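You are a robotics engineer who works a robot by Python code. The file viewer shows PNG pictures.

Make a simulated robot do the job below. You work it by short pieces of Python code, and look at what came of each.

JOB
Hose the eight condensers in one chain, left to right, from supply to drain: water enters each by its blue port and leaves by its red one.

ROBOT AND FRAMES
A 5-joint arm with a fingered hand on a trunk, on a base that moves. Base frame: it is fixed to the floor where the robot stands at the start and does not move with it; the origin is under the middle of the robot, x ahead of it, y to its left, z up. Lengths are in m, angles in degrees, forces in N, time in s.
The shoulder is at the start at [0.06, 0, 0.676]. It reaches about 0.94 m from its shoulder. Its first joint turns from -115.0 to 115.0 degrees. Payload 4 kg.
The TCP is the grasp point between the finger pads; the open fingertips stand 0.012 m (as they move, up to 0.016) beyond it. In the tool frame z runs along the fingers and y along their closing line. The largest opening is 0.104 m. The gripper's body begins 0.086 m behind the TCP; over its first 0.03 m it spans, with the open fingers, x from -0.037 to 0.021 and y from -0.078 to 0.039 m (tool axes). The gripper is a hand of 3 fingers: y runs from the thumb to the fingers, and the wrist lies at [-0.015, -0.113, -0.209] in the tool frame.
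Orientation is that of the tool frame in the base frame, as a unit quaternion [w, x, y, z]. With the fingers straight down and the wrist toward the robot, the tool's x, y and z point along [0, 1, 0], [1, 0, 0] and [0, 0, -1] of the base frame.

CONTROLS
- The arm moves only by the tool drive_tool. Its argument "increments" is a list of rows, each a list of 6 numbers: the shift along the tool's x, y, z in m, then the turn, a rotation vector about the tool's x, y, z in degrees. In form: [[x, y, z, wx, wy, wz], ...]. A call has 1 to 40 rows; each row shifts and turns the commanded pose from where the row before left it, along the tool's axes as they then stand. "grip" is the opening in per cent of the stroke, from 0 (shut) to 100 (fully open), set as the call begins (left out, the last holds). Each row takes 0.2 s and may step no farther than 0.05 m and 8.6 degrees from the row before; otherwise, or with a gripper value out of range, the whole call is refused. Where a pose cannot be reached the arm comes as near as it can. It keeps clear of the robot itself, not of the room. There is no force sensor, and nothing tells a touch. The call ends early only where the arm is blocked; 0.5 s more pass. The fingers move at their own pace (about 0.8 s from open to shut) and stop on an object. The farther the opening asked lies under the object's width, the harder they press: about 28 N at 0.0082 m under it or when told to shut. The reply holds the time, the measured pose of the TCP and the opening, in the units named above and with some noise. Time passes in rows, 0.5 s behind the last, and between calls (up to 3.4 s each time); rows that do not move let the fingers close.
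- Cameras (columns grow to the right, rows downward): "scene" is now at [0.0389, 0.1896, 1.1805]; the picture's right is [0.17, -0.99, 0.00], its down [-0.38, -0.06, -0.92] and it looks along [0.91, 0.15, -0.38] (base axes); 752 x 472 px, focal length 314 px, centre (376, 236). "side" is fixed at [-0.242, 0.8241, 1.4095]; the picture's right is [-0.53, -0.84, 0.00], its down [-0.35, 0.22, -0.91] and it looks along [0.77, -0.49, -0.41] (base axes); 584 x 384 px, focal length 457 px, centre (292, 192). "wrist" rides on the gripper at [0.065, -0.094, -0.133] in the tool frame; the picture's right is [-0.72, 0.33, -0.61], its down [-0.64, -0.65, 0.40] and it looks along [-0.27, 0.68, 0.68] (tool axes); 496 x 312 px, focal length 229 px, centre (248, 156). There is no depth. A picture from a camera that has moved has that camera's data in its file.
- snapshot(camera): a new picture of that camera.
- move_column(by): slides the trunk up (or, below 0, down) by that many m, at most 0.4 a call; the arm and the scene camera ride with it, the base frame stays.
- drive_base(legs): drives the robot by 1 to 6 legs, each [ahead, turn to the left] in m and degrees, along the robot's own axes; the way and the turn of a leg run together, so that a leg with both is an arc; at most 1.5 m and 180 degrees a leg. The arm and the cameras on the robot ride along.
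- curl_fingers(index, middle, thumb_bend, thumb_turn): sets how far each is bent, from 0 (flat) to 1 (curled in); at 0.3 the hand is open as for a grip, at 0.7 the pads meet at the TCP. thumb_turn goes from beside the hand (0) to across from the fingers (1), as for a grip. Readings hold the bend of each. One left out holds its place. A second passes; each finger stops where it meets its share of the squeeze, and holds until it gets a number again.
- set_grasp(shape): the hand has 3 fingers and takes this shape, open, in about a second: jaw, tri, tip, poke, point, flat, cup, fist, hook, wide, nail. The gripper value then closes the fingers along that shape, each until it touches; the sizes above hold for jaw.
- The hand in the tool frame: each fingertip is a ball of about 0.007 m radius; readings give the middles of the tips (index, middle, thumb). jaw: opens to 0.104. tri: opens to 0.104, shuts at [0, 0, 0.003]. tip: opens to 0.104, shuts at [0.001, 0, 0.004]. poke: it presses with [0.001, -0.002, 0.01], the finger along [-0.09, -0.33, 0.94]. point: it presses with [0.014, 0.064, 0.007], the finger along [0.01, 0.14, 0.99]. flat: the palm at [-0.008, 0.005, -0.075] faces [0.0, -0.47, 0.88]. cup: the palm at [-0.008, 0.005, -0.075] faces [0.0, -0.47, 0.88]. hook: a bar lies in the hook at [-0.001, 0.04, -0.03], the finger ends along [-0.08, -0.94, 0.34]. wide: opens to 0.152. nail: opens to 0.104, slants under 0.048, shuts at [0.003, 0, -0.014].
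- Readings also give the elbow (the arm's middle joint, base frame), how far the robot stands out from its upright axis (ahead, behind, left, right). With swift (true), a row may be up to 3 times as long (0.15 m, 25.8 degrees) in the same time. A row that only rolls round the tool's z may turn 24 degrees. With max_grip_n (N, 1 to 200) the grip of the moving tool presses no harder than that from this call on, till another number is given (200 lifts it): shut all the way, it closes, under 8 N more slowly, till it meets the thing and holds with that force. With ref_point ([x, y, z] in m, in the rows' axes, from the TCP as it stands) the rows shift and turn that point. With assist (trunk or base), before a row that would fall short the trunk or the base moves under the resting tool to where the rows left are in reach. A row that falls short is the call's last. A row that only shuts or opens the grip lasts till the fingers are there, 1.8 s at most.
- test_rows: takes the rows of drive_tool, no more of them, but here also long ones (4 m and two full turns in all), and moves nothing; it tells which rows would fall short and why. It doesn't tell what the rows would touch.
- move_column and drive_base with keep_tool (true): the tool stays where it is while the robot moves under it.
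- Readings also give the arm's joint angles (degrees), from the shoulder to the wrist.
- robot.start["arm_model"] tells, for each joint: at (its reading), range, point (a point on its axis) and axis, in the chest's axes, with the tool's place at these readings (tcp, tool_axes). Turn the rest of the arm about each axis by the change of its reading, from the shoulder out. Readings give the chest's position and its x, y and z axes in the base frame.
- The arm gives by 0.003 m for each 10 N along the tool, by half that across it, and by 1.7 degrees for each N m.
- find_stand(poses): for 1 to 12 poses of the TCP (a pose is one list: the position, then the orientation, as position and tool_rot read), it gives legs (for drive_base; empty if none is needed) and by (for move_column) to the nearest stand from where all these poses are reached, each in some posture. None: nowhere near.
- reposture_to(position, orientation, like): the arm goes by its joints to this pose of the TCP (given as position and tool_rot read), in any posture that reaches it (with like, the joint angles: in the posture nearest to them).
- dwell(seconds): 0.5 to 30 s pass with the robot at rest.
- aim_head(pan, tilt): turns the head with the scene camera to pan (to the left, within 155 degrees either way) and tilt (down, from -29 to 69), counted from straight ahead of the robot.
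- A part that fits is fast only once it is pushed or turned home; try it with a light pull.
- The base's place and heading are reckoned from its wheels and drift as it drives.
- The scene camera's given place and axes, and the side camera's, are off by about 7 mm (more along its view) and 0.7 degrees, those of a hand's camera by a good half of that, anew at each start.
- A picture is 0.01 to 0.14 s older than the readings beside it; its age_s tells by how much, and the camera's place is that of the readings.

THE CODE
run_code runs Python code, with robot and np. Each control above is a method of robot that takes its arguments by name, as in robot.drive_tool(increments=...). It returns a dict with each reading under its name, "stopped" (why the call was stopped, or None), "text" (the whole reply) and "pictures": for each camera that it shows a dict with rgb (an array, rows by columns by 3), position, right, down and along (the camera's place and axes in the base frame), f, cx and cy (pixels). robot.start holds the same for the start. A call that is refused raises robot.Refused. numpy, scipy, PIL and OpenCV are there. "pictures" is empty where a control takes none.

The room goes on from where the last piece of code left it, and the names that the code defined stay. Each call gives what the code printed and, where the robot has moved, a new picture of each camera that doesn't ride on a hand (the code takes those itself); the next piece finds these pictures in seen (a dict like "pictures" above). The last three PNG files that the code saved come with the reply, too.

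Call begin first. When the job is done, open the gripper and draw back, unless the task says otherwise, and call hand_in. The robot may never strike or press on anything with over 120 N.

Request:
begin()

```text
The code runs in /workdir/runs/start0.
clock: 0.0
position: [0.135, 0.2742, 1.2045]
tool_rot: [0.019, 0.177, 0.952, 0.247]
finger_gap: 0.1037
shape: jaw
bend: [0.3, 0.3, 0.3, 0.97]
fingertips: [[0.0057, 0.058, 0.0031], [-0.011, 0.0602, 0.0034], [0.0001, -0.0591, 0.0021]]
joint angles: [-71.0, -17.8, 0.0, 48.9, 0.0, 83.3, 3.2]
elbow: [0.0385, -0.0636, 1.011]
trunk travel left (down, up): [-0.189, 0.801]
robot x, y, heading: [-0.0006, 0.0014, -0.0]
stands out: [0.286, 0.286, 0.337, 0.326]
chest position: [-0.0009, 0.0008, 0.6769]
chest axes: [[1.0, 0.0, 0.0], [0.0, 1.0, -0.0001], [0.0, 0.0001, 1.0]]
head pan, tilt: [9.6, 22.4]
at 0 s; pictures: scene, side
```

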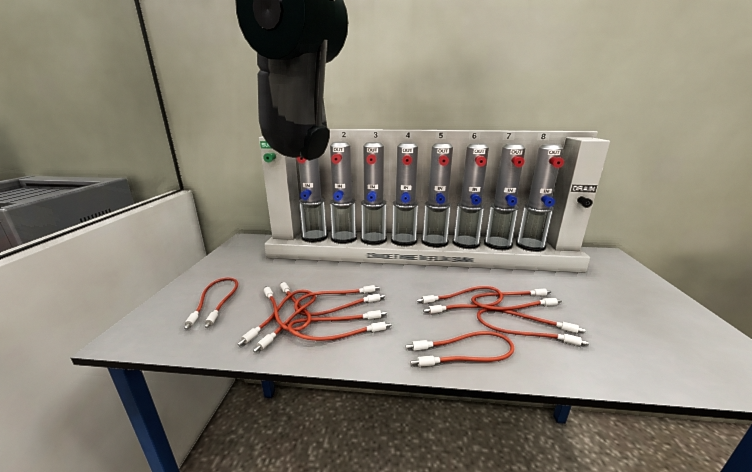

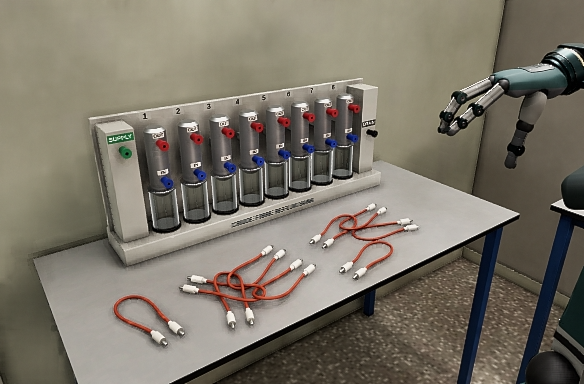

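```python
import json
from PIL import Image
s=robot.start
for k,v in s.items():
    if k not in('pictures',): print(k, v)
for c,p in s['pictures'].items():
    print(c,{k:v for k,v in p.items() if k!='rgb'})
im=Image.fromarray(s['pictures']['scene']['rgb'])
im.crop((160,100,640,400)).resize((1920,1200),Image.LANCZOS).save('a.png')
im=Image.fromarray(s['pictures']['side']['rgb'])
im.crop((70,60,450,370)).resize((1520,1240),Image.LANCZOS).save('b.png')
```

```text
stopped None
text clock: 0.0
position: [0.135, 0.2742, 1.2045]
tool_rot: [0.019, 0.177, 0.952, 0.247]
finger_gap: 0.1037
shape: jaw
bend: [0.3, 0.3, 0.3, 0.97]
fingertips: [[0.0057, 0.058, 0.0031], [-0.011, 0.0602, 0.0034], [0.0001, -0.0591, 0.0021]]
joint angles: [-71.0, -17.8, 0.0, 48.9, 0.0, 83.3, 3.2]
elbow: [0.0385, -0.0636, 1.011]
trunk travel left (down, up): [-0.189, 0.801]
robot x, y, heading: [-0.0006, 0.0014, -0.0]
stands out: [0.286, 0.286, 0.337, 0.326]
chest position: [-0.0009, 0.0008, 0.6769]
chest axes: [[1.0, 0.0, 0.0], [0.0, 1.0, -0.0001], [0.0, 0.0001, 1.0]]
head pan, tilt: [9.6, 22.4]
clock 0.0
position [0.135, 0.2742, 1.2045]
tool_rot [0.019, 0.177, 0.952, 0.247]
finger_gap 0.1037
shape jaw
bend [0.3, 0.3, 0.3, 0.97]
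fingertips [[0.0057, 0.058, 0.0031], [-0.011, 0.0602, 0.0034], [0.0001, -0.0591, 0.0021]]
joint angles [-71.0, -17.8, 0.0, 48.9, 0.0, 83.3, 3.2]
elbow [0.0385, -0.0636, 1.011]
trunk travel left (down, up) [-0.189, 0.801]
robot x, y, heading [-0.0006, 0.0014, -0.0]
stands out [0.286, 0.286, 0.337, 0.326]
chest position [-0.0009, 0.0008, 0.6769]
chest axes [[1.0, 0.0, 0.0], [0.0, 1.0, -0.0001], [0.0, 0.0001, 1.0]]
head pan, tilt [9.6, 22.4]
arm_model {'at': [-71.02, -17.76, 0.0, 48.92, 0.0, 83.29, 3.23], 'range': [[-112.0, 112.0], [-18.0, 155.0], [0.0, 0.0], [2.0, 147.0], [0.0, 0.0], [-115.0, 115.0], [-172.0, 172.0]], 'point': [[0.06, 0.0, -0.0999], [0.06, -0.0001, 0.0001], [0.0499, -0.0294, 0.097], [0.0379, -0.0643, 0.3347], [0.0466, -0.0391, 0.4511], [0.0872, 0.0789, 0.6575], [0.1079, 0.1392, 0.6285]], 'axis': [[0.0, 0.0001, -1.0], [-0.9456, 0.3253, 0.0], [0.0, 0.0, 0.0], [-0.9456, 0.3253, 0.0], [0.0, 0.0, 0.0], [-0.9456, 0.3253, 0.0], [0.2961, 0.8609, -0.4138]], 'slides': [False, False, False, False, False, False, False], 'tcp': [0.1361, 0.2736, 0.5288], 'tool_axes': [[-0.9365, 0.3468, 0.0514], [0.3281, 0.8154, 0.4769], [0.1235, 0.4634, -0.8775]]}
scene {'position': array([0.0389, 0.1896, 1.1805]), 'right': array([ 1.664e-01, -9.861e-01,  1.000e-04]), 'down': array([-0.3761, -0.0636, -0.9244]), 'along': array([ 0.9115,  0.1538, -0.3814]), 'f': 314.5, 'cx': 376.0, 'cy': 236.0, 'age_s': 0.015}
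wrist {'position': array([0.0282, 0.159 , 1.2801]), 'right': array([ 0.705 , -0.2674,  0.6567]), 'down': array([ 0.435 , -0.5682, -0.6984]), 'along': array([ 0.56  ,  0.7782, -0.2843]), 'f': 229.2, 'cx': 248.0, 'cy': 156.0, 'age_s': 0.019}
side {'position': array([-0.242 ,  0.8241,  1.4095]), 'right': array([-0.5348, -0.8449,  0.    ]), 'down': array([-0.3457,  0.2188, -0.9125]), 'along': array([ 0.771 , -0.488 , -0.4092]), 'f': 457.0, 'cx': 292.0, 'cy': 192.0, 'age_s': 0.092}
at 0 s; pictures: a.png, b.png
```

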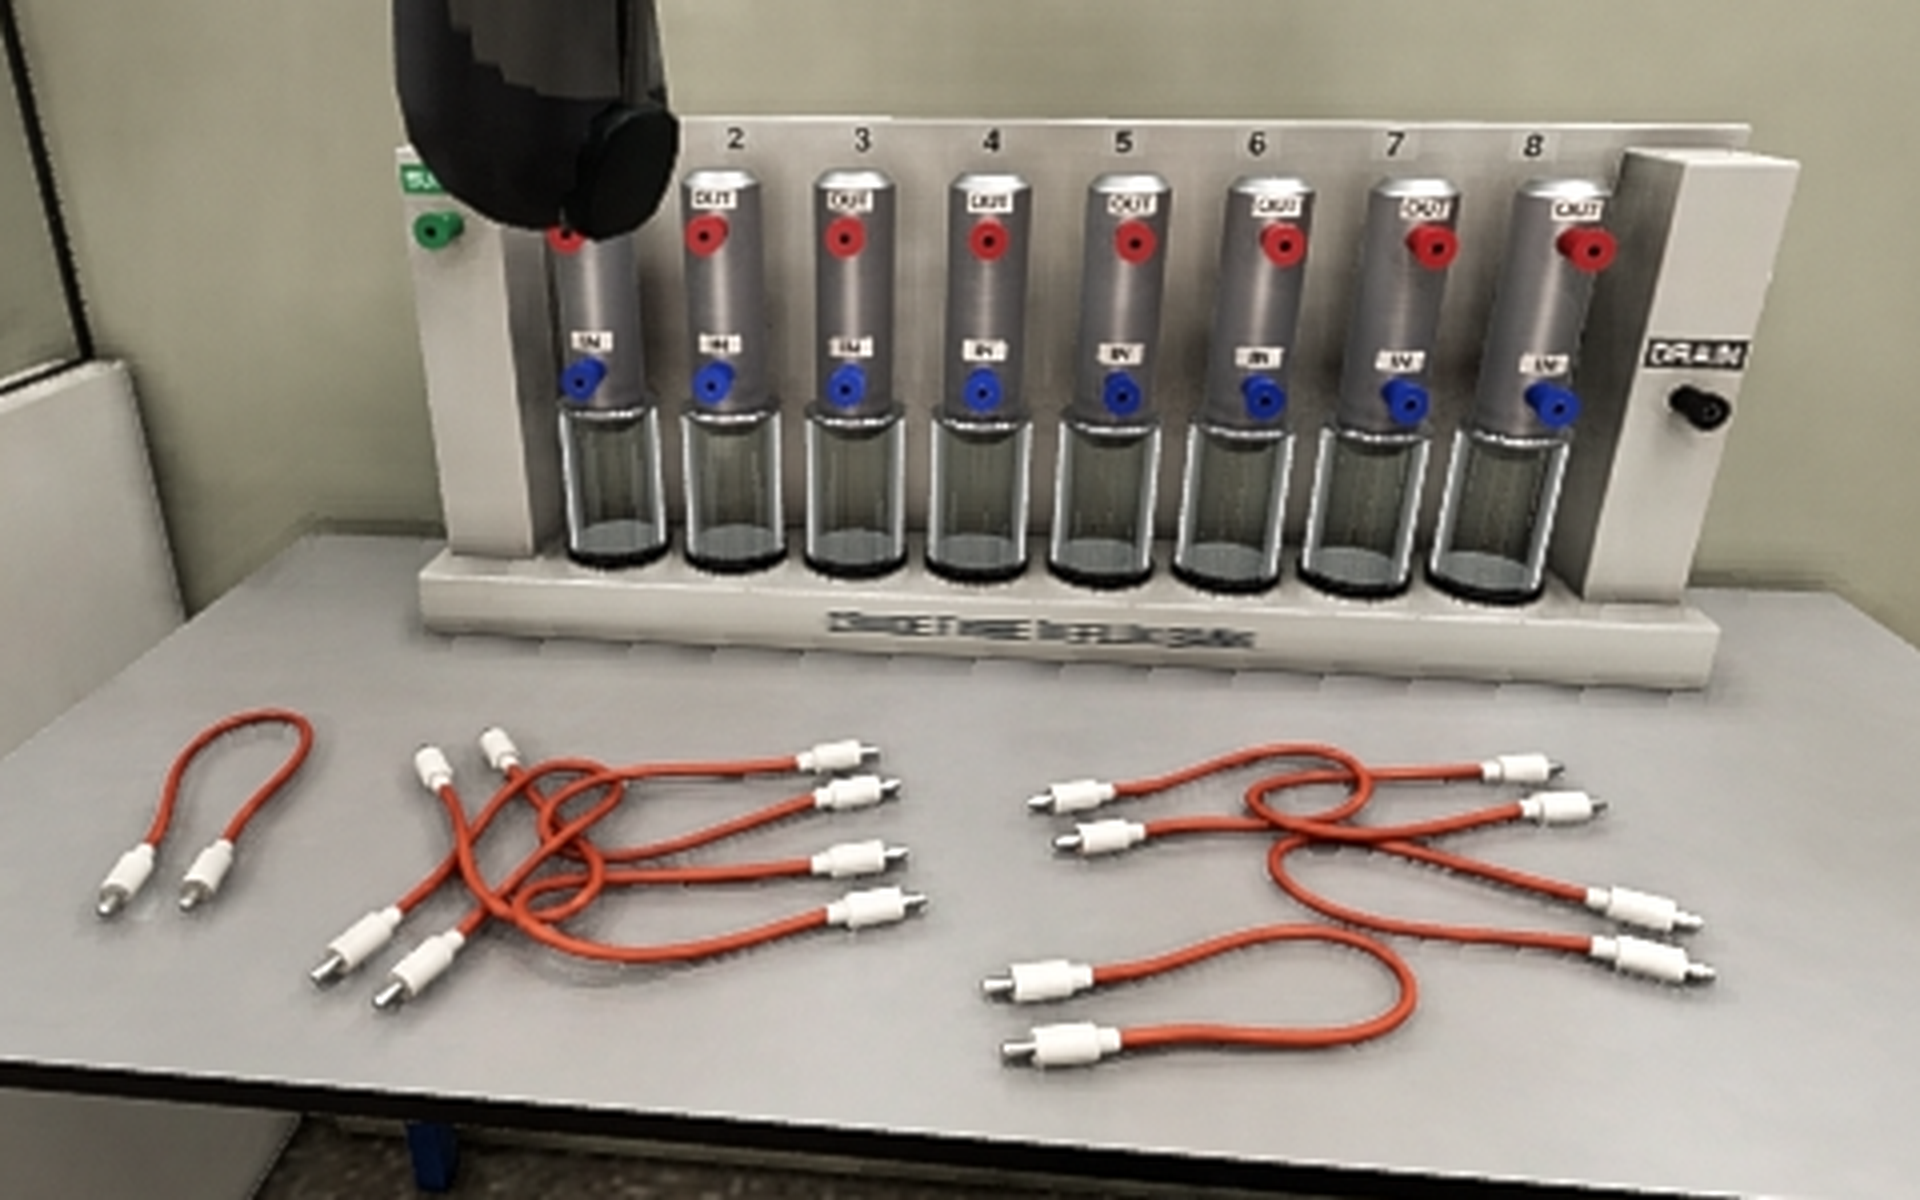

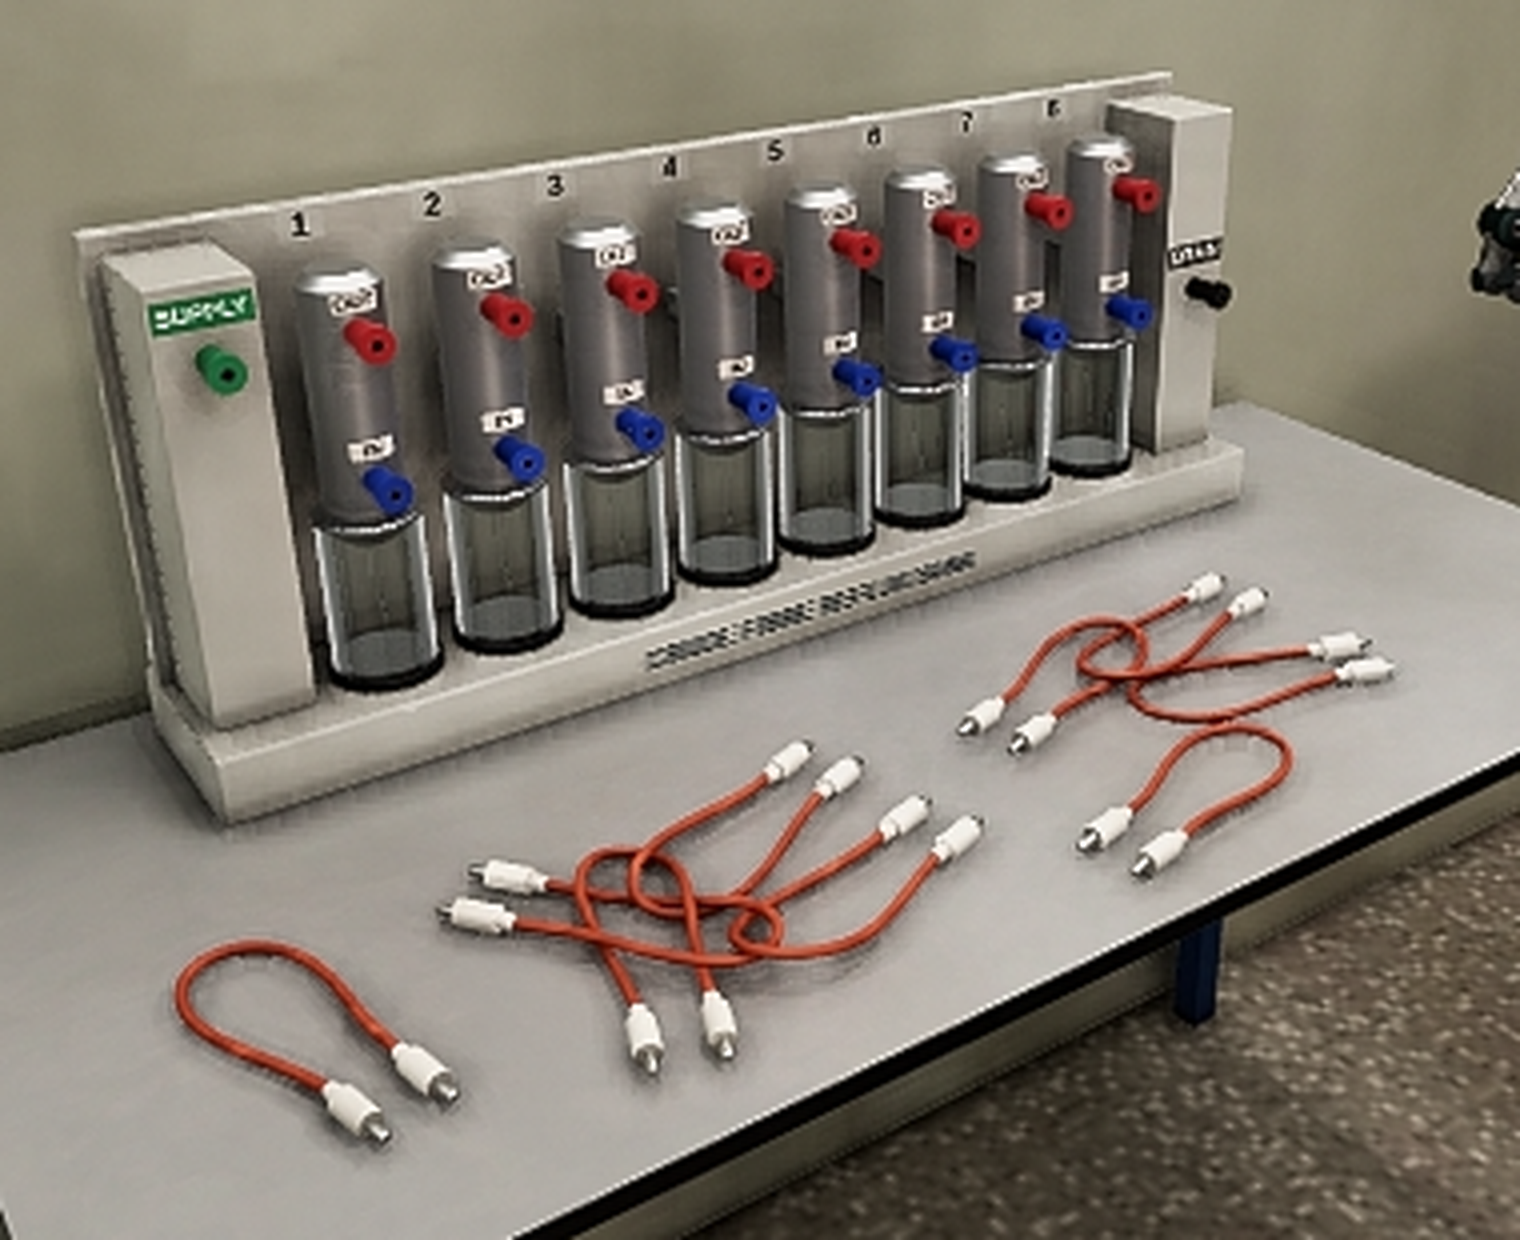

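```python
import time
np.set_printoptions(precision=4,suppress=True,linewidth=160)
from scipy.spatial.transform import Rotation as Rot
from scipy.optimize import least_squares
import cv2
def ray(p,u,v):
    d=np.array(p['along'])+np.array(p['right'])*(u-p['cx'])/p['f']+np.array(p['down'])*(v-p['cy'])/p['f']
    return np.array(p['position']),d/np.linalg.norm(d)
def tri(rays):
    A=np.zeros((3,3));b=np.zeros(3)
    for o,d in rays:
        M=np.eye(3)-np.outer(d,d);A+=M;b+=M@o
    X=np.linalg.solve(A,b)
    return X,[round(float(np.linalg.norm(np.cross(X-o,d))),4) for o,d in rays]
def proj(p,X):
    d=np.asarray(X)-p['position']
    z=d@p['along']
    return np.stack([p['cx']+p['f']*(d@p['right'])/z,p['cy']+p['f']*(d@p['down'])/z],-1)
S0=s['pictures']['scene'];D0=s['pictures']['side']
sc={'S':(430,232),'R2':(703,236),'R3':(844,238),'R4':(988,241),'R5':(1135,243),'R6':(1285,246),'R7':(1437,248),'R8':(1594,251),'B1':(579,382),'B2':(711,384),'B3':(845,389),'B4':(982,393),'B5':(1122,397),'B6':(1264,400),'B7':(1409,404),'B8':(1558,408),'D':(1711,410),
 'p1':(128,872),'p2':(208,865),'p3':(362,940),'p4':(1050,980),'p5':(1070,1045),'p6':(1655,958),'p7':(1525,768),'p8':(875,907),'tip4':(983,987),'neck4':(1092,974)}
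sd={'S':(227,374),'R2':(513,319),'R3':(639,295),'R4':(757,271),'R5':(863,250),'R6':(963,231),'R7':(1057,213),'R8':(1144,196),'B1':(395,494),'B2':(526,463),'B3':(647,434),'B4':(760,407),'B5':(864,381),'B6':(960,357),'B7':(1051,335),'B8':(1136,315),'D':(1219,295),
 'p1':(352,1108),'p2':(424,1068),'p3':(645,1030),'p4':(1105,828),'p5':(1158,853),'p6':(1370,669),'p7':(1207,586),'p8':(960,836),'tip4':(1083,848),'neck4':(1130,808)}
P0={}
for k in sc:
    X,e=tri([ray(S0,160+sc[k][0]/4,100+sc[k][1]/4),ray(D0,70+sd[k][0]/4,60+sd[k][1]/4)])
    P0[k]=X;print(k,X,e)
Image.fromarray(s['pictures']['wrist']['rgb']).resize((992,624),Image.LANCZOS).save('a.png')
```

```text
S [0.819  0.6095 1.0549] [0.0003, 0.0003]
R2 [0.8306 0.428  1.0548] [0.0007, 0.0007]
R3 [0.8361 0.3373 1.0548] [0.0009, 0.0009]
R4 [0.8399 0.2462 1.0555] [0.0002, 0.0002]
R5 [0.8472 0.1559 1.0553] [0.0003, 0.0003]
R6 [0.852  0.0656 1.0552] [0.0003, 0.0003]
R7 [ 0.8533 -0.0226  1.0563] [0.0001, 0.0001]
R8 [ 0.8577 -0.1121  1.0565] [0.0001, 0.0001]
B1 [0.8248 0.5182 0.9562] [0.0007, 0.0007]
B2 [0.8308 0.4277 0.9565] [0.0015, 0.0015]
B3 [0.8364 0.3373 0.956 ] [0.0011, 0.0011]
B4 [0.8406 0.2467 0.9564] [0.0011, 0.0011]
B5 [0.8461 0.1563 0.9568] [0.0007, 0.0007]
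B6 [0.8515 0.0668 0.9576] [0.0007, 0.0007]
B7 [ 0.8542 -0.0221  0.9586] [0.0005, 0.0005]
B8 [ 0.8575 -0.1109  0.9593] [0.0006, 0.0006]
D [ 0.8526 -0.1954  0.9636] [0.0005, 0.0005]
p1 [0.5158 0.6661 0.7641] [0.0014, 0.0014]
p2 [0.5247 0.6254 0.7659] [0.0024, 0.0024]
p3 [0.4883 0.5156 0.7647] [0.0, 0.0]
p4 [0.517  0.1812 0.7608] [0.0025, 0.0025]
p5 [0.4772 0.1711 0.7609] [0.0023, 0.0023]
p6 [ 0.5593 -0.0955  0.7766] [0.0032, 0.0032]
p7 [ 0.7255 -0.0873  0.776 ] [0.002, 0.002]
p8 [0.5497 0.2703 0.7671] [0.0015, 0.0015]
tip4 [0.5009 0.2118 0.7661] [0.0026, 0.0026]
neck4 [0.5157 0.1622 0.7692] [0.0018, 0.0018]
at 0 s; pictures: a.png
```

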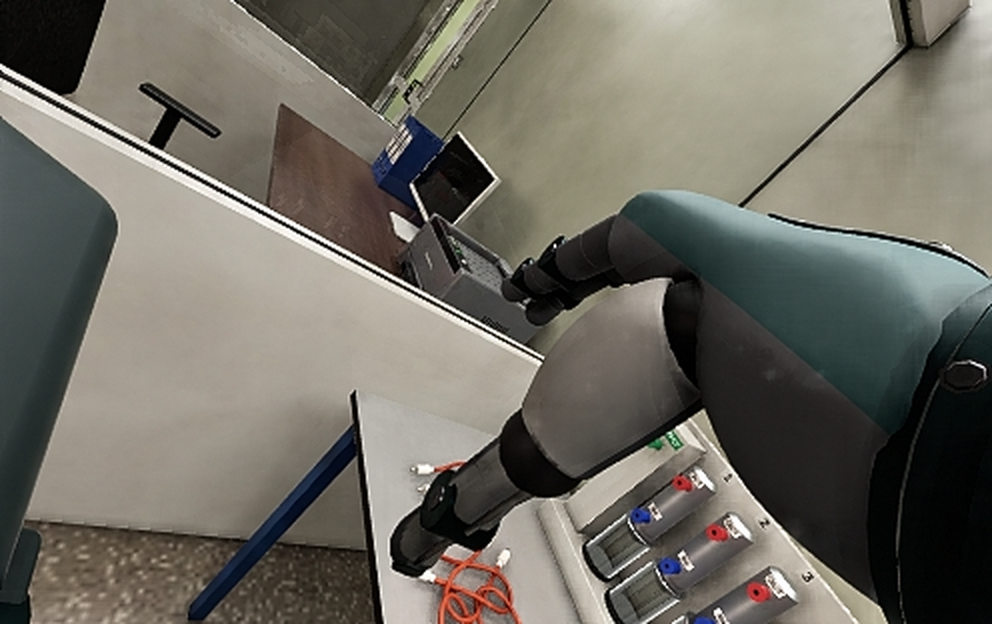

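```python
AM=s['arm_model']
JI=[0,1,3,5,6]
q_at=np.array(AM['at'])[JI]; Jp=np.array(AM['point'])[JI]; Ja=np.array(AM['axis'])[JI]; Ja/=np.linalg.norm(Ja,axis=1)[:,None]
QR=np.array(AM['range'])[JI]
tcp0=np.array(AM['tcp']); R0=Rot.from_matrix(np.array(AM['tool_axes']).T).as_matrix()
def q2R(q): return Rot.from_quat([q[1],q[2],q[3],q[0]]).as_matrix()
def R2q(R):
    q=Rot.from_matrix(R).as_quat(); return [float(q[3]),float(q[0]),float(q[1]),float(q[2])]
def rv(v): return Rot.from_rotvec(v).as_matrix()
def fk_c(q):
    p=tcp0.copy();R=R0.copy()
    for i in range(4,-1,-1):
        Q=rv(Ja[i]*np.radians(q[i]-q_at[i])); p=Jp[i]+Q@(p-Jp[i]); R=Q@R
    return p,R
LOG=[]
ST=dict(s)
def upd(r):
    global ST
    if 'position' in r:
        ST=r; LOG.append({k:v for k,v in r.items() if k not in('pictures','text')})
    if r.get('stopped'): print('STOPPED:',r['stopped'])
    return r
def cur(): return np.array(ST['position']),q2R(ST['tool_rot'])
def curq(): return np.array(ST['joint angles'])[JI]
def chest(): return np.array(ST['chest position']),np.array(ST['chest axes']).T
def fk(q,ch=None):
    c,C=ch or chest(); p,R=fk_c(q); return c+C@p,C@R
print(fk(curq()),cur())
for q in ([0,0,0,0,0],[0,0,0,90,0],[0,0,0,180,0]): print(q,fk_c(q))
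ims=[]
for pan,tilt in [(0,65),(70,50),(-70,50),(150,45)]:
    r=upd(robot.aim_head(pan=pan,tilt=tilt))
    if not r['pictures']: r=robot.snapshot(camera='scene')
    ims.append(r['pictures']['scene']['rgb']); print(r['pictures']['scene']['position'], list(r['pictures']))
Image.fromarray(np.vstack([np.hstack(ims[:2]),np.hstack(ims[2:])])).save('a.png')
r=upd(robot.aim_head(pan=0,tilt=35))
print(r['text'])
```

```text
(array([0.1352, 0.274 , 1.206 ]), array([[-0.9365,  0.3279,  0.1242],
       [ 0.3469,  0.8151,  0.4639],
       [ 0.0509,  0.4776, -0.8771]])) (array([0.135 , 0.2742, 1.2045]), array([[-0.9366,  0.3279,  0.1237],
       [ 0.3467,  0.8151,  0.464 ],
       [ 0.0513,  0.4775, -0.8771]]))
[0, 0, 0, 0, 0] (array([0.0953, 0.015 , 0.9294]), array([[ 0.    , -0.7986,  0.6018],
       [ 1.    , -0.    , -0.    ],
       [ 0.    ,  0.6018,  0.7986]]))
[0, 0, 0, 90, 0] (array([0.2953, 0.015 , 0.6588]), array([[ 0.    ,  0.6018,  0.7986],
       [ 1.    , -0.0001,  0.0001],
       [ 0.0001,  0.7986, -0.6018]]))
[0, 0, 0, 180, 0] (array([0.0247, 0.015 , 0.4587]), array([[ 0.0001,  0.7986, -0.6018],
       [ 1.    , -0.    ,  0.0002],
       [ 0.0001, -0.6018, -0.7986]]))
[0.0042 0.173  1.1165] ['scene']
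[-0.0226  0.2462  1.1358] ['scene']
[-0.0225  0.0996  1.1358] ['scene']
[-0.0285  0.2541  1.143 ] ['scene']
clock: 10.0
position: [0.135, 0.2742, 1.2045]
tool_rot: [0.019, 0.177, 0.952, 0.247]
finger_gap: 0.1037
shape: jaw
bend: [0.3, 0.3, 0.3, 0.97]
fingertips: [[0.0057, 0.058, 0.0031], [-0.011, 0.0602, 0.0034], [0.0001, -0.0591, 0.0021]]
joint angles: [-71.0, -17.8, 0.0, 48.9, 0.0, 83.3, 3.2]
elbow: [0.0385, -0.0636, 1.011]
trunk travel left (down, up): [-0.189, 0.801]
robot x, y, heading: [-0.0006, 0.0014, -0.0]
stands out: [0.286, 0.286, 0.337, 0.326]
chest position: [-0.0009, 0.0007, 0.6769]
chest axes: [[1.0, 0.0, 0.0], [0.0, 1.0, -0.0001], [0.0, 0.0001, 1.0]]
head pan, tilt: [0.1, 34.9]
at 10 s; pictures: scene, side, a.png
```

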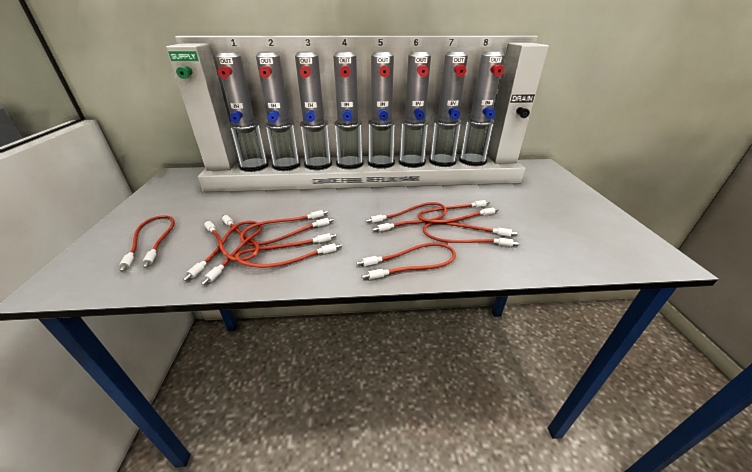

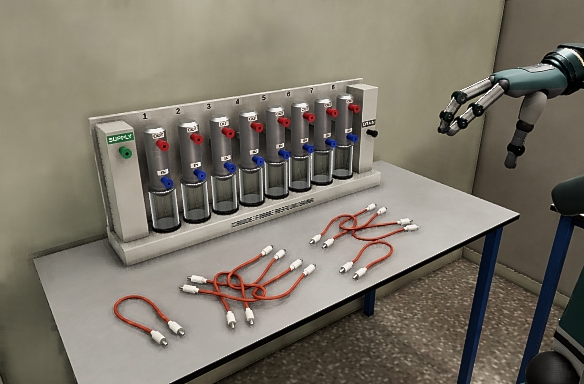

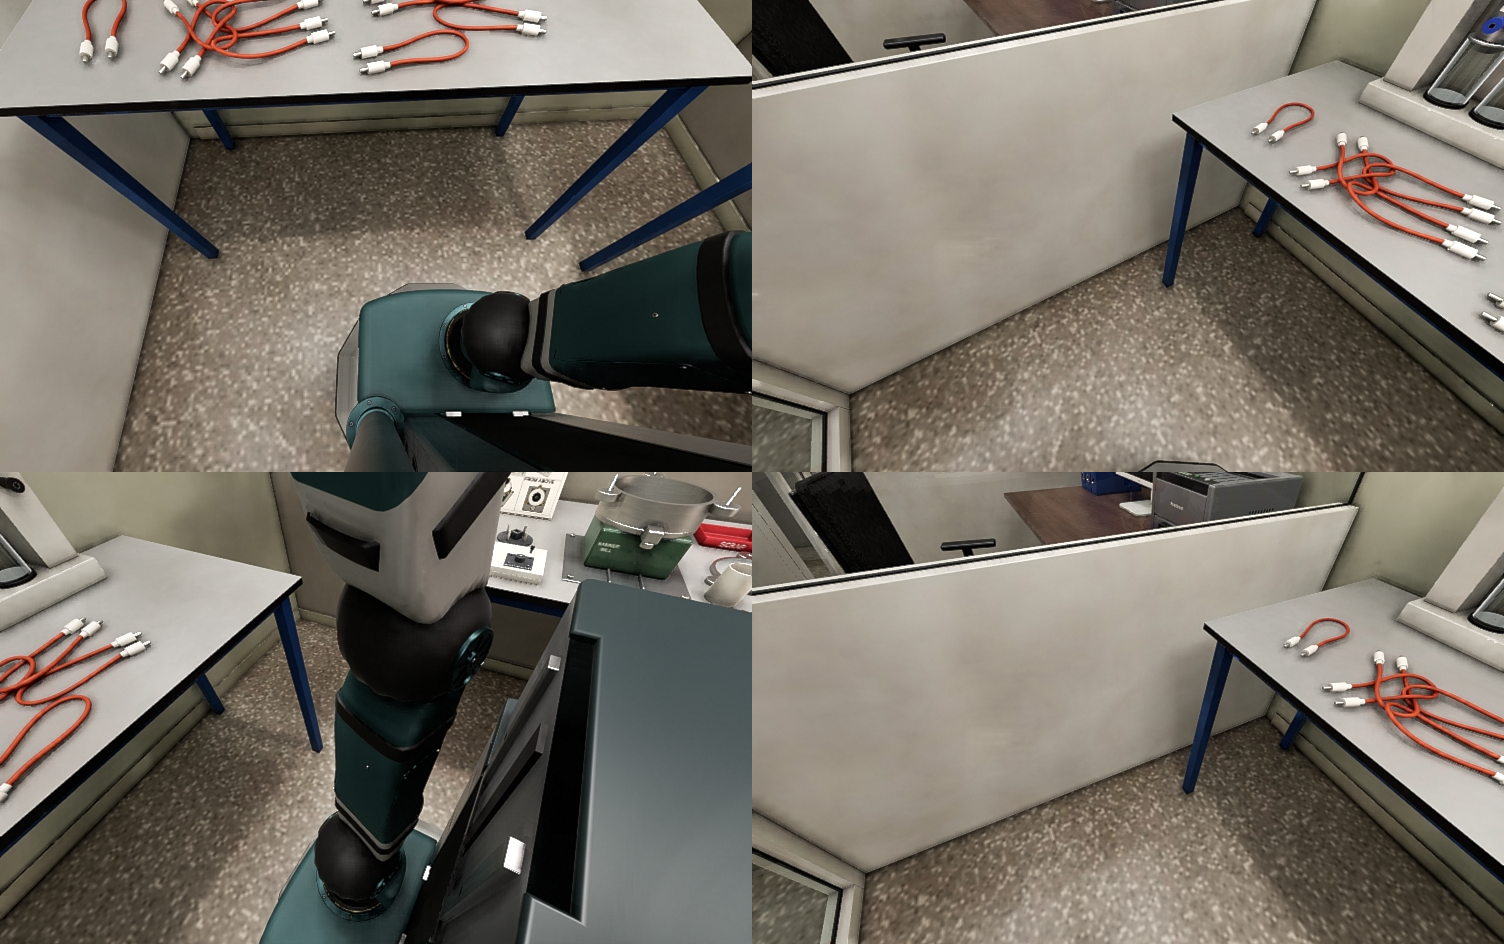

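```python
def onz(p,u,v,z):
    o,d=ray(p,u,v); return o+d*(z-o[2])/d[2]
p=seen['scene']
for uv in [(0,313),(717,279),(160,168),(552,158),(376,295)]: print(uv,onz(p,*uv,0.755))
for uv in [(183,465),(555,436)]: print('leg',uv,onz(p,*uv,0))
for uv in [(195,320),(120,470)]: print('partition',uv,onz(p,*uv,0))
r=upd(robot.move_column(by=0.3))
r=upd(robot.aim_head(pan=0,tilt=45))
print(r['text'])
```

```text
(0, 313) [0.389  0.7988 0.755 ]
(717, 279) [ 0.4743 -0.4665  0.755 ]
(160, 168) [0.9991 0.8777 0.755 ]
(552, 158) [ 1.0903 -0.4381  0.755 ]
(376, 295) [0.4315 0.1739 0.755 ]
leg (183, 465) [0.4334 0.7821 0.    ]
leg (555, 436) [ 0.5195 -0.4292  0.    ]
partition (195, 320) [1.0105 1.018  0.    ]
partition (120, 470) [0.4197 0.9717 0.    ]
clock: 15.4
position: [0.1369, 0.2741, 1.5043]
tool_rot: [0.019, 0.177, 0.952, 0.247]
finger_gap: 0.1037
shape: jaw
bend: [0.3, 0.3, 0.3, 0.97]
fingertips: [[0.0057, 0.058, 0.0031], [-0.011, 0.0602, 0.0034], [0.0001, -0.0591, 0.0021]]
joint angles: [-71.0, -17.8, 0.0, 49.0, 0.0, 83.3, 3.2]
elbow: [0.042, -0.0649, 1.3098]
trunk travel left (down, up): [-0.489, 0.501]
robot x, y, heading: [-0.0006, 0.0014, -0.0]
stands out: [0.286, 0.286, 0.337, 0.326]
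chest position: [0.0, -0.0001, 0.9757]
chest axes: [[1.0, 0.0, 0.0], [0.0, 1.0, -0.0001], [0.0, 0.0001, 1.0]]
head pan, tilt: [0.0, 45.1]
at 15 s; pictures: scene, side
```

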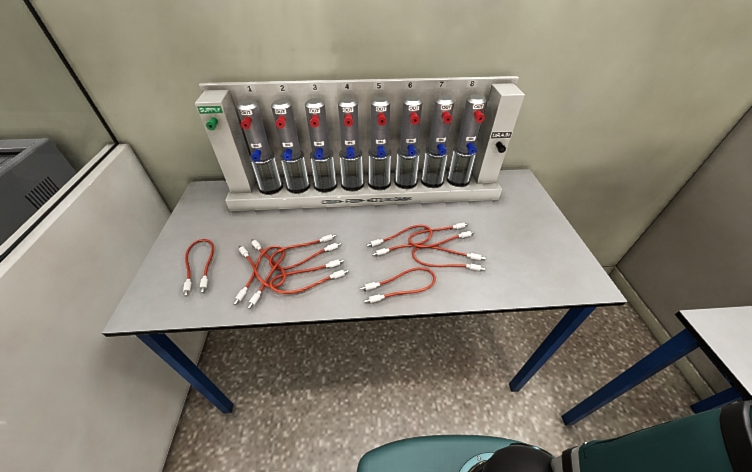

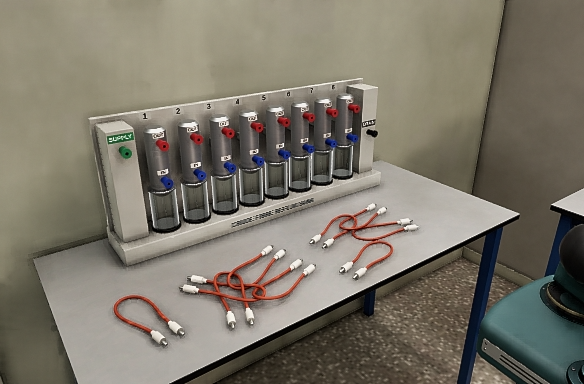

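```python
def Rz(a): c,s_=np.cos(np.radians(a)),np.sin(np.radians(a)); return np.array([[c,-s_,0],[s_,c,0],[0,0,1.]])
def Ry(a): c,s_=np.cos(np.radians(a)),np.sin(np.radians(a)); return np.array([[c,0,s_],[0,1,0],[-s_,0,c]])
def Rx(a): c,s_=np.cos(np.radians(a)),np.sin(np.radians(a)); return np.array([[1,0,0],[0,c,-s_],[0,s_,c]])
def unit(v): v=np.asarray(v,float); return v/np.linalg.norm(v)
# joint points at q=0
def pts_c(q):
    out=[]
    for k in range(5):
        p=Jp[k].copy()
        for i in range(k-1,-1,-1):
            Q=rv(Ja[i]*np.radians(q[i]-q_at[i])); p=Jp[i]+Q@(p-Jp[i])
        out.append(p)
    return np.array(out)
Z=pts_c([0]*5); print(Z)
p00,R00=fk_c([0]*5)
R00=np.array([[0,-0.7986,0.6018],[1,0,0],[0,0.6018,0.7986]]);R00=Rot.from_matrix(R00).as_matrix()
SH=np.array([0.06,0,0.]); U0=Z[2]-Z[1]; F0=Z[3]-Z[2]; U0[1]=0;F0[1]=0
WT=R00.T@(Z[3]*[1,0,1]-p00); RT=R00.T@[0,0,1.]
print(U0,F0,WT,RT)
def fkc(q):
    A=Rz(-q[0]); e=SH+A@Ry(q[1])@U0; w=e+A@Ry(q[1]+q[2])@F0
    R=A@Ry(q[1]+q[2]+q[3])@Rz(q[4])@R00
    return w-R@WT,R,e,w
for q in (curq(),[20,30,60,70,50]):
    print(fkc(q)[:2],fk_c(q))
```

```text
[[ 0.06    0.     -0.0999]
 [ 0.0599 -0.      0.0001]
 [ 0.0973 -0.0001  0.3395]
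 [ 0.06   -0.0001  0.6941]
 [ 0.06   -0.0001  0.7641]]
[0.0374 0.     0.3394] [-0.0374  0.      0.3546] [-0.015  -0.1134 -0.2092] [0.     0.6018 0.7986]
(array([0.1363, 0.2736, 0.5283]), array([[-0.9365,  0.3281,  0.1237],
       [ 0.3469,  0.8159,  0.4625],
       [ 0.0508,  0.476 , -0.878 ]])) (array([0.1362, 0.2734, 0.5285]), array([[-0.9365,  0.3282,  0.1237],
       [ 0.347 ,  0.8159,  0.4626],
       [ 0.0509,  0.4761, -0.8779]]))
(array([ 0.6614, -0.1799,  0.0876]), array([[ 0.8963,  0.4375,  0.0728],
       [ 0.3578, -0.8103,  0.4641],
       [ 0.262 , -0.39  , -0.8828]])) (array([ 0.6614, -0.1799,  0.0877]), array([[ 0.8963,  0.4374,  0.0728],
       [ 0.3577, -0.8103,  0.4642],
       [ 0.2621, -0.39  , -0.8827]]))
at 15 s; pictures: none, as the robot has not moved
```

```python
LU=np.linalg.norm(U0);LF=np.linalg.norm(F0);aU=np.degrees(np.arctan2(U0[0],U0[2]));aF=np.degrees(np.arctan2(F0[0],F0[2]))
def FK(q,ch=None):
    c,C=ch or chest(); p,R,e,w=fkc(q); return c+C@p,C@R
def wrap(a): return (a+180)%360-180
def ik_pose(p,R,ch=None):
    """q, out-of-plane angle (deg), reach excess (m)"""
    c,C=ch or chest(); p=C.T@(p-c); R=C.T@R
    w=p+R@WT-SH; az=np.degrees(np.arctan2(w[1],w[0])); rho=np.hypot(w[0],w[1]); d=np.hypot(rho,w[2])
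    Rl=Rz(-az)@R; r=Rl@RT
    th=np.degrees(np.arctan2(r[0],r[2]))%360
    if th>300: th-=360
    M=Ry(-th)@Rl@R00.T; roll=np.degrees(np.arctan2(M[1,0]-M[0,1],M[0,0]+M[1,1]))
    ce=np.clip((d*d-LU**2-LF**2)/(2*LU*LF),-1,1); el=np.degrees(np.arccos(ce))
    b=np.degrees(np.arctan2(rho,w[2]))-np.degrees(np.arctan2(LF*np.sin(np.radians(el)),LU+LF*ce))
    q2=b-aU; q4=el+aU-aF
    return np.array([-az,q2,q4,th-q2-q4,roll]),np.degrees(np.arcsin(r[1])),d-(LU+LF)
def margin(q): return float(np.min(np.minimum(q-QR[:,0],QR[:,1]-q)))
def feas(p,R,axis=None,pt=np.zeros(3),ch=None):
    """turn R about world axis (through tool point pt placed at p) until reachable; returns tcp, R"""
    if axis is None:
        for i in range(8):
            q,e,_=ik_pose(p-R@pt,R,ch); R=FK(q,ch)[1]
        return p-R@pt,R
    t=0
    for i in range(12):
        Rt=rv(axis*t)@R; e=ik_pose(p-Rt@pt,Rt,ch)[1]
        if abs(e)<1e-3: break
        R2=rv(axis*(t+1e-3))@R; e2=ik_pose(p-R2@pt,R2,ch)[1]
        t-=np.clip(e/((e2-e)/1e-3),-.3,.3)
    return p-Rt@pt,Rt
def incs(poses,start):
    p,R=start;rows=[]
    for p1,R1 in poses:
        rows.append([*(R.T@(p1-p)),*np.degrees(Rot.from_matrix(R.T@R1).as_rotvec())]); p,R=p1,R1
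    return [[float(x) for x in r] for r in rows]
def send(poses,start=None,**kw):
    rows=incs(poses,start or cur())
    for i in range(0,len(rows),40):
        r=upd(robot.drive_tool(increments=rows[i:i+40],**kw))
        if r['stopped']: break
    return r
def qpath(q0,q1,dl=0.03,da=6):
    for n in range(1,400):
        if np.max(np.abs(q1-q0))/n>da*1.5: continue
        P=[FK(q0+(q1-q0)*k/n) for k in range(n+1)]
        rows=np.array(incs(P[1:],P[0]))
        if np.linalg.norm(rows[:,:3],axis=1).max()<=dl and np.linalg.norm(rows[:,3:],axis=1).max()<=da: return P
def goq(q1,dl=0.03,da=6,**kw):
    q1=np.array(q1,float); P=qpath(curq(),q1,dl,da)
    return send(P[1:],**kw)
def stat():
    p,R=cur(); print('t',ST['clock'],'p',p,'q',curq(),'gap',ST['finger_gap'],'chest',ST['chest position'],'base',ST['robot x, y, heading'])
def snap(c): return robot.snapshot(camera=c)['pictures'][c]
def crop(p,c,w,h=None,z=3):
    h=h or w; im=p['rgb'] if isinstance(p,dict) else p
    x0=int(round(c[0]-w/2));y0=int(round(c[1]-h/2))
    return np.array(Image.fromarray(im).crop((x0,y0,x0+w,y0+h)).resize((w*z,h*z),Image.BICUBIC))
def save(im,n='a.png'): Image.fromarray(np.asarray(im)).save(n)
def up(p,z=2):
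    im=p['rgb'] if isinstance(p,dict) else p
    return np.array(Image.fromarray(im).resize((int(im.shape[1]*z),int(im.shape[0]*z)),Image.BICUBIC))
print(ik_pose(*cur()),curq())
qt=np.array([-30,0,75,95,0.]); print(FK(qt))
P=qpath(curq(),qt); print(len(P)); print(robot.test_rows(increments=incs(P[1:],cur()))['text'])
r=goq(qt); stat(); print(FK(qt)[0]); print(r['text'])
```

```text
(array([-70.6587, -17.7555,  49.0028,  83.1502,   3.0827]), np.float64(0.3295250785725838), np.float64(-0.03545194216264813)) [-71.  -17.8  49.   83.3   3.2]
(array([0.3784, 0.2011, 1.205 ]), array([[-0.5   ,  0.7716, -0.3932],
       [ 0.866 ,  0.4455, -0.2271],
       [-0.0001, -0.454 , -0.891 ]]))
16
every row is in reach
fingertips at the last pose, as now bent (base frame): [[0.418, 0.231, 1.177], [0.427, 0.216, 1.176], [0.331, 0.174, 1.231]]
t 19.0 p [0.3777 0.2003 1.2059] q [-30.   -0.2  75.2  95.2   0. ] gap 0.1037 chest [-0.0001, -0.0002, 0.9757] base [-0.0006, 0.0014, -0.0]
[0.3783 0.201  1.2051]
clock: 19.0
position: [0.3777, 0.2003, 1.2059]
tool_rot: [-0.117, 0.486, 0.842, -0.203]
finger_gap: 0.1037
shape: jaw
bend: [0.3, 0.3, 0.3, 0.97]
fingertips: [[0.0057, 0.058, 0.0031], [-0.011, 0.0602, 0.0034], [0.0001, -0.0591, 0.0021]]
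joint angles: [-30.0, -0.2, 0.0, 75.2, 0.0, 95.2, 0.0]
elbow: [0.0927, 0.0187, 1.3164]
joints allow a turn about the tool's z of: [0.0, 0.0]
trunk travel left (down, up): [-0.489, 0.501]
robot x, y, heading: [-0.0006, 0.0014, -0.0]
stands out: [0.461, 0.286, 0.326, 0.326]
chest position: [-0.0001, -0.0002, 0.9757]
chest axes: [[1.0, 0.0, 0.0001], [0.0, 1.0, 0.0], [-0.0001, 0.0, 1.0]]
head pan, tilt: [0.0, 45.1]
at 19 s; pictures: scene, side
```

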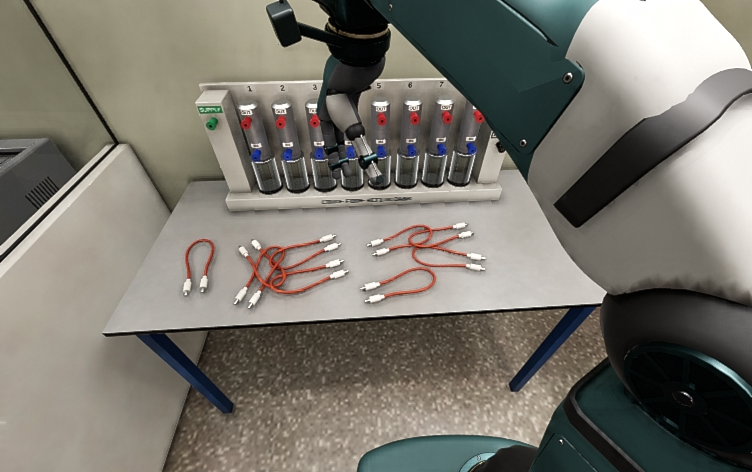

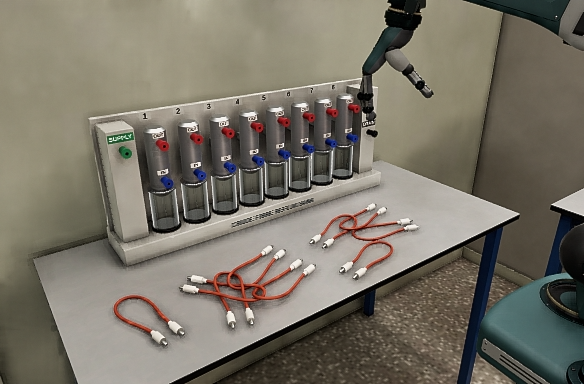

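```python
r=goq([-42,-8,62,116,90]); stat()
upd(robot.aim_head(pan=0,tilt=25))
ims=[];W=[]
def hold(n=1,**kw): return upd(robot.drive_tool(increments=[[0]*6]*n,**kw))
for g in (40,18,0):
    r=hold(grip=g); print(g,r['finger_gap'],r['fingertips'],r['bend'])
    p=snap('scene'); c=proj(p,cur()[0]); ims.append(crop(p,c-[0,50],200,220,3)); W.append(snap('wrist')['rgb'])
save(np.hstack(ims)); save(np.hstack(W),'b.png')
```

```text
t 22.3 p [0.268  0.2344 1.3251] q [-41.9  -8.3  62.7 115.5  90. ] gap 0.1037 chest [0.0002, -0.0, 0.9757] base [-0.0006, 0.0014, -0.0]
40 0.0418 [[0.0066, 0.0286, 0.0041], [-0.0113, 0.0283, 0.0028], [0.0002, -0.0283, 0.0032]] [0.54, 0.54, 0.53, 1.0]
18 0.0173 [[0.0055, 0.0161, 0.0046], [-0.0113, 0.0159, 0.0041], [0.0003, -0.0165, 0.0026]] [0.63, 0.63, 0.63, 1.0]
0 0.0 [[0.0062, 0.0012, 0.0032], [-0.0112, 0.001, 0.0031], [-0.0019, -0.0053, 0.0025]] [0.7, 0.72, 0.7, 1.0]
at 28 s; pictures: scene, side, a.png, b.png
```

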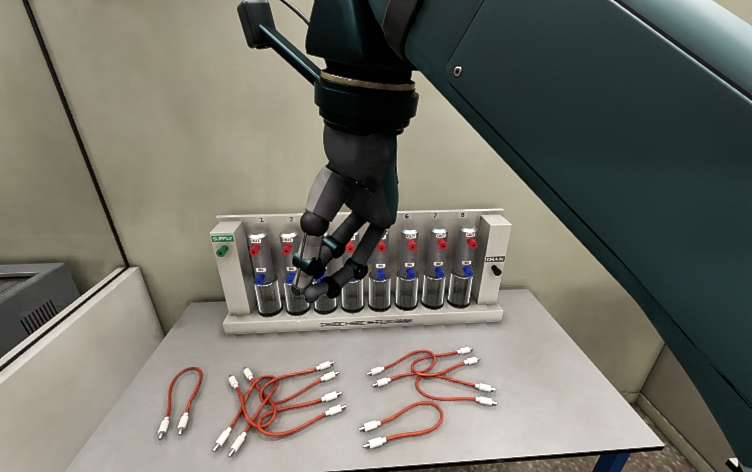

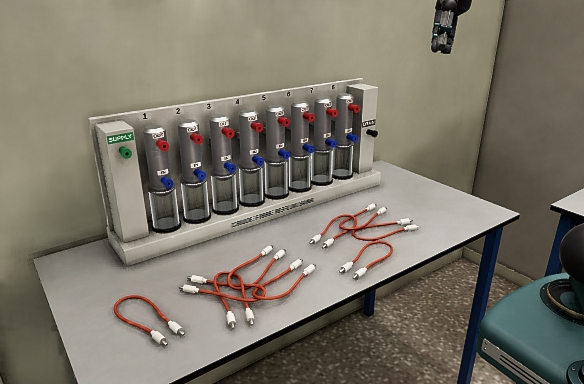

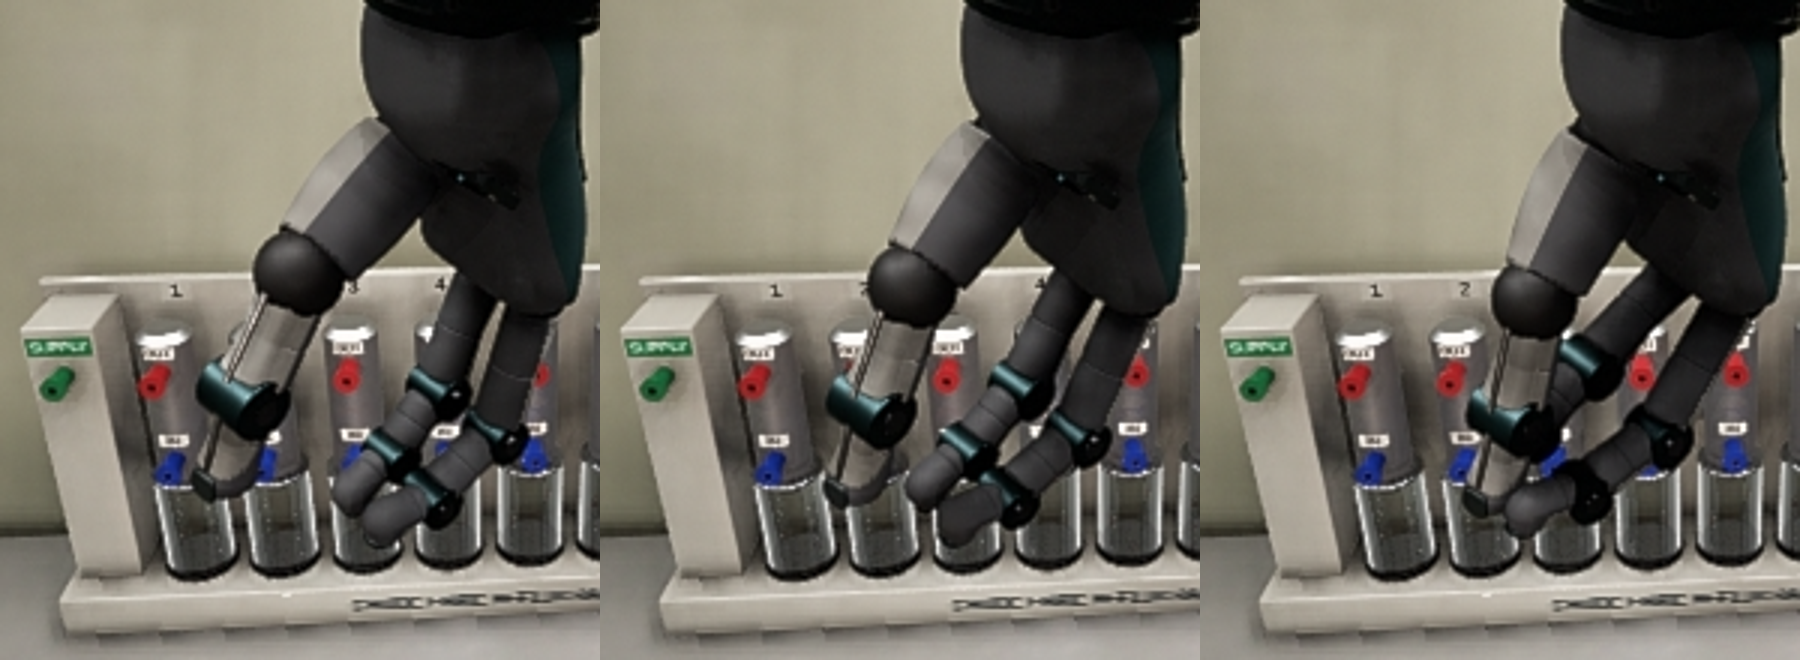

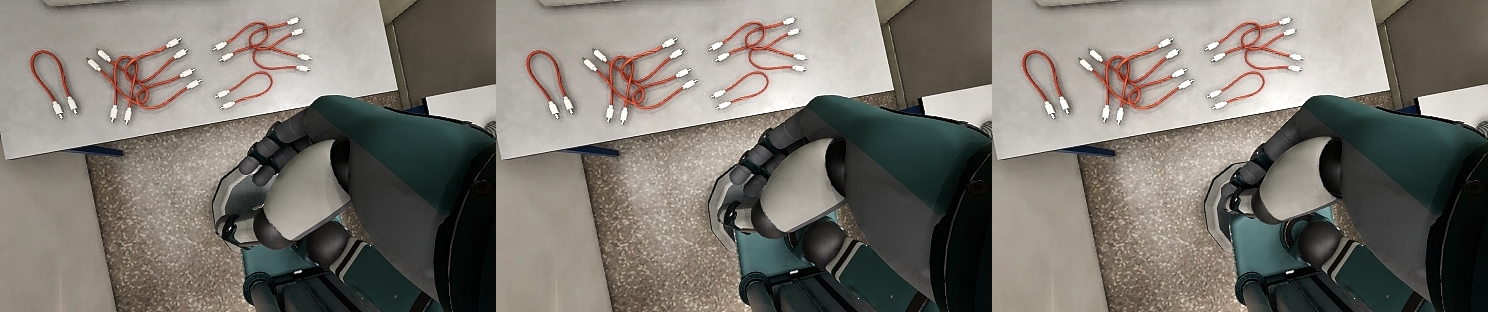

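```python
ims=[]
hold(grip=20)
for q in ([-38,-8,55,95,135],[-38,-8,55,95,100],[-38,-8,55,115,-55]):
    r=goq(q,da=8); p=snap('scene'); tp,R=cur(); v=R.T@unit(tp-p['position']); print('view dir in tool',v,np.linalg.norm(tp-p['position']))
    c=proj(p,tp-R[:,2]*0.03); ims.append(crop(p,c,150,150,4))
save(np.hstack(ims))
```

```text
view dir in tool [0.7176 0.2834 0.6362] 0.3376576668757871
view dir in tool [0.6525 0.6343 0.4147] 0.3243207208921441
view dir in tool [-0.7414  0.1884  0.6441] 0.2719125778628124
at 39 s; pictures: scene, side, a.png
```

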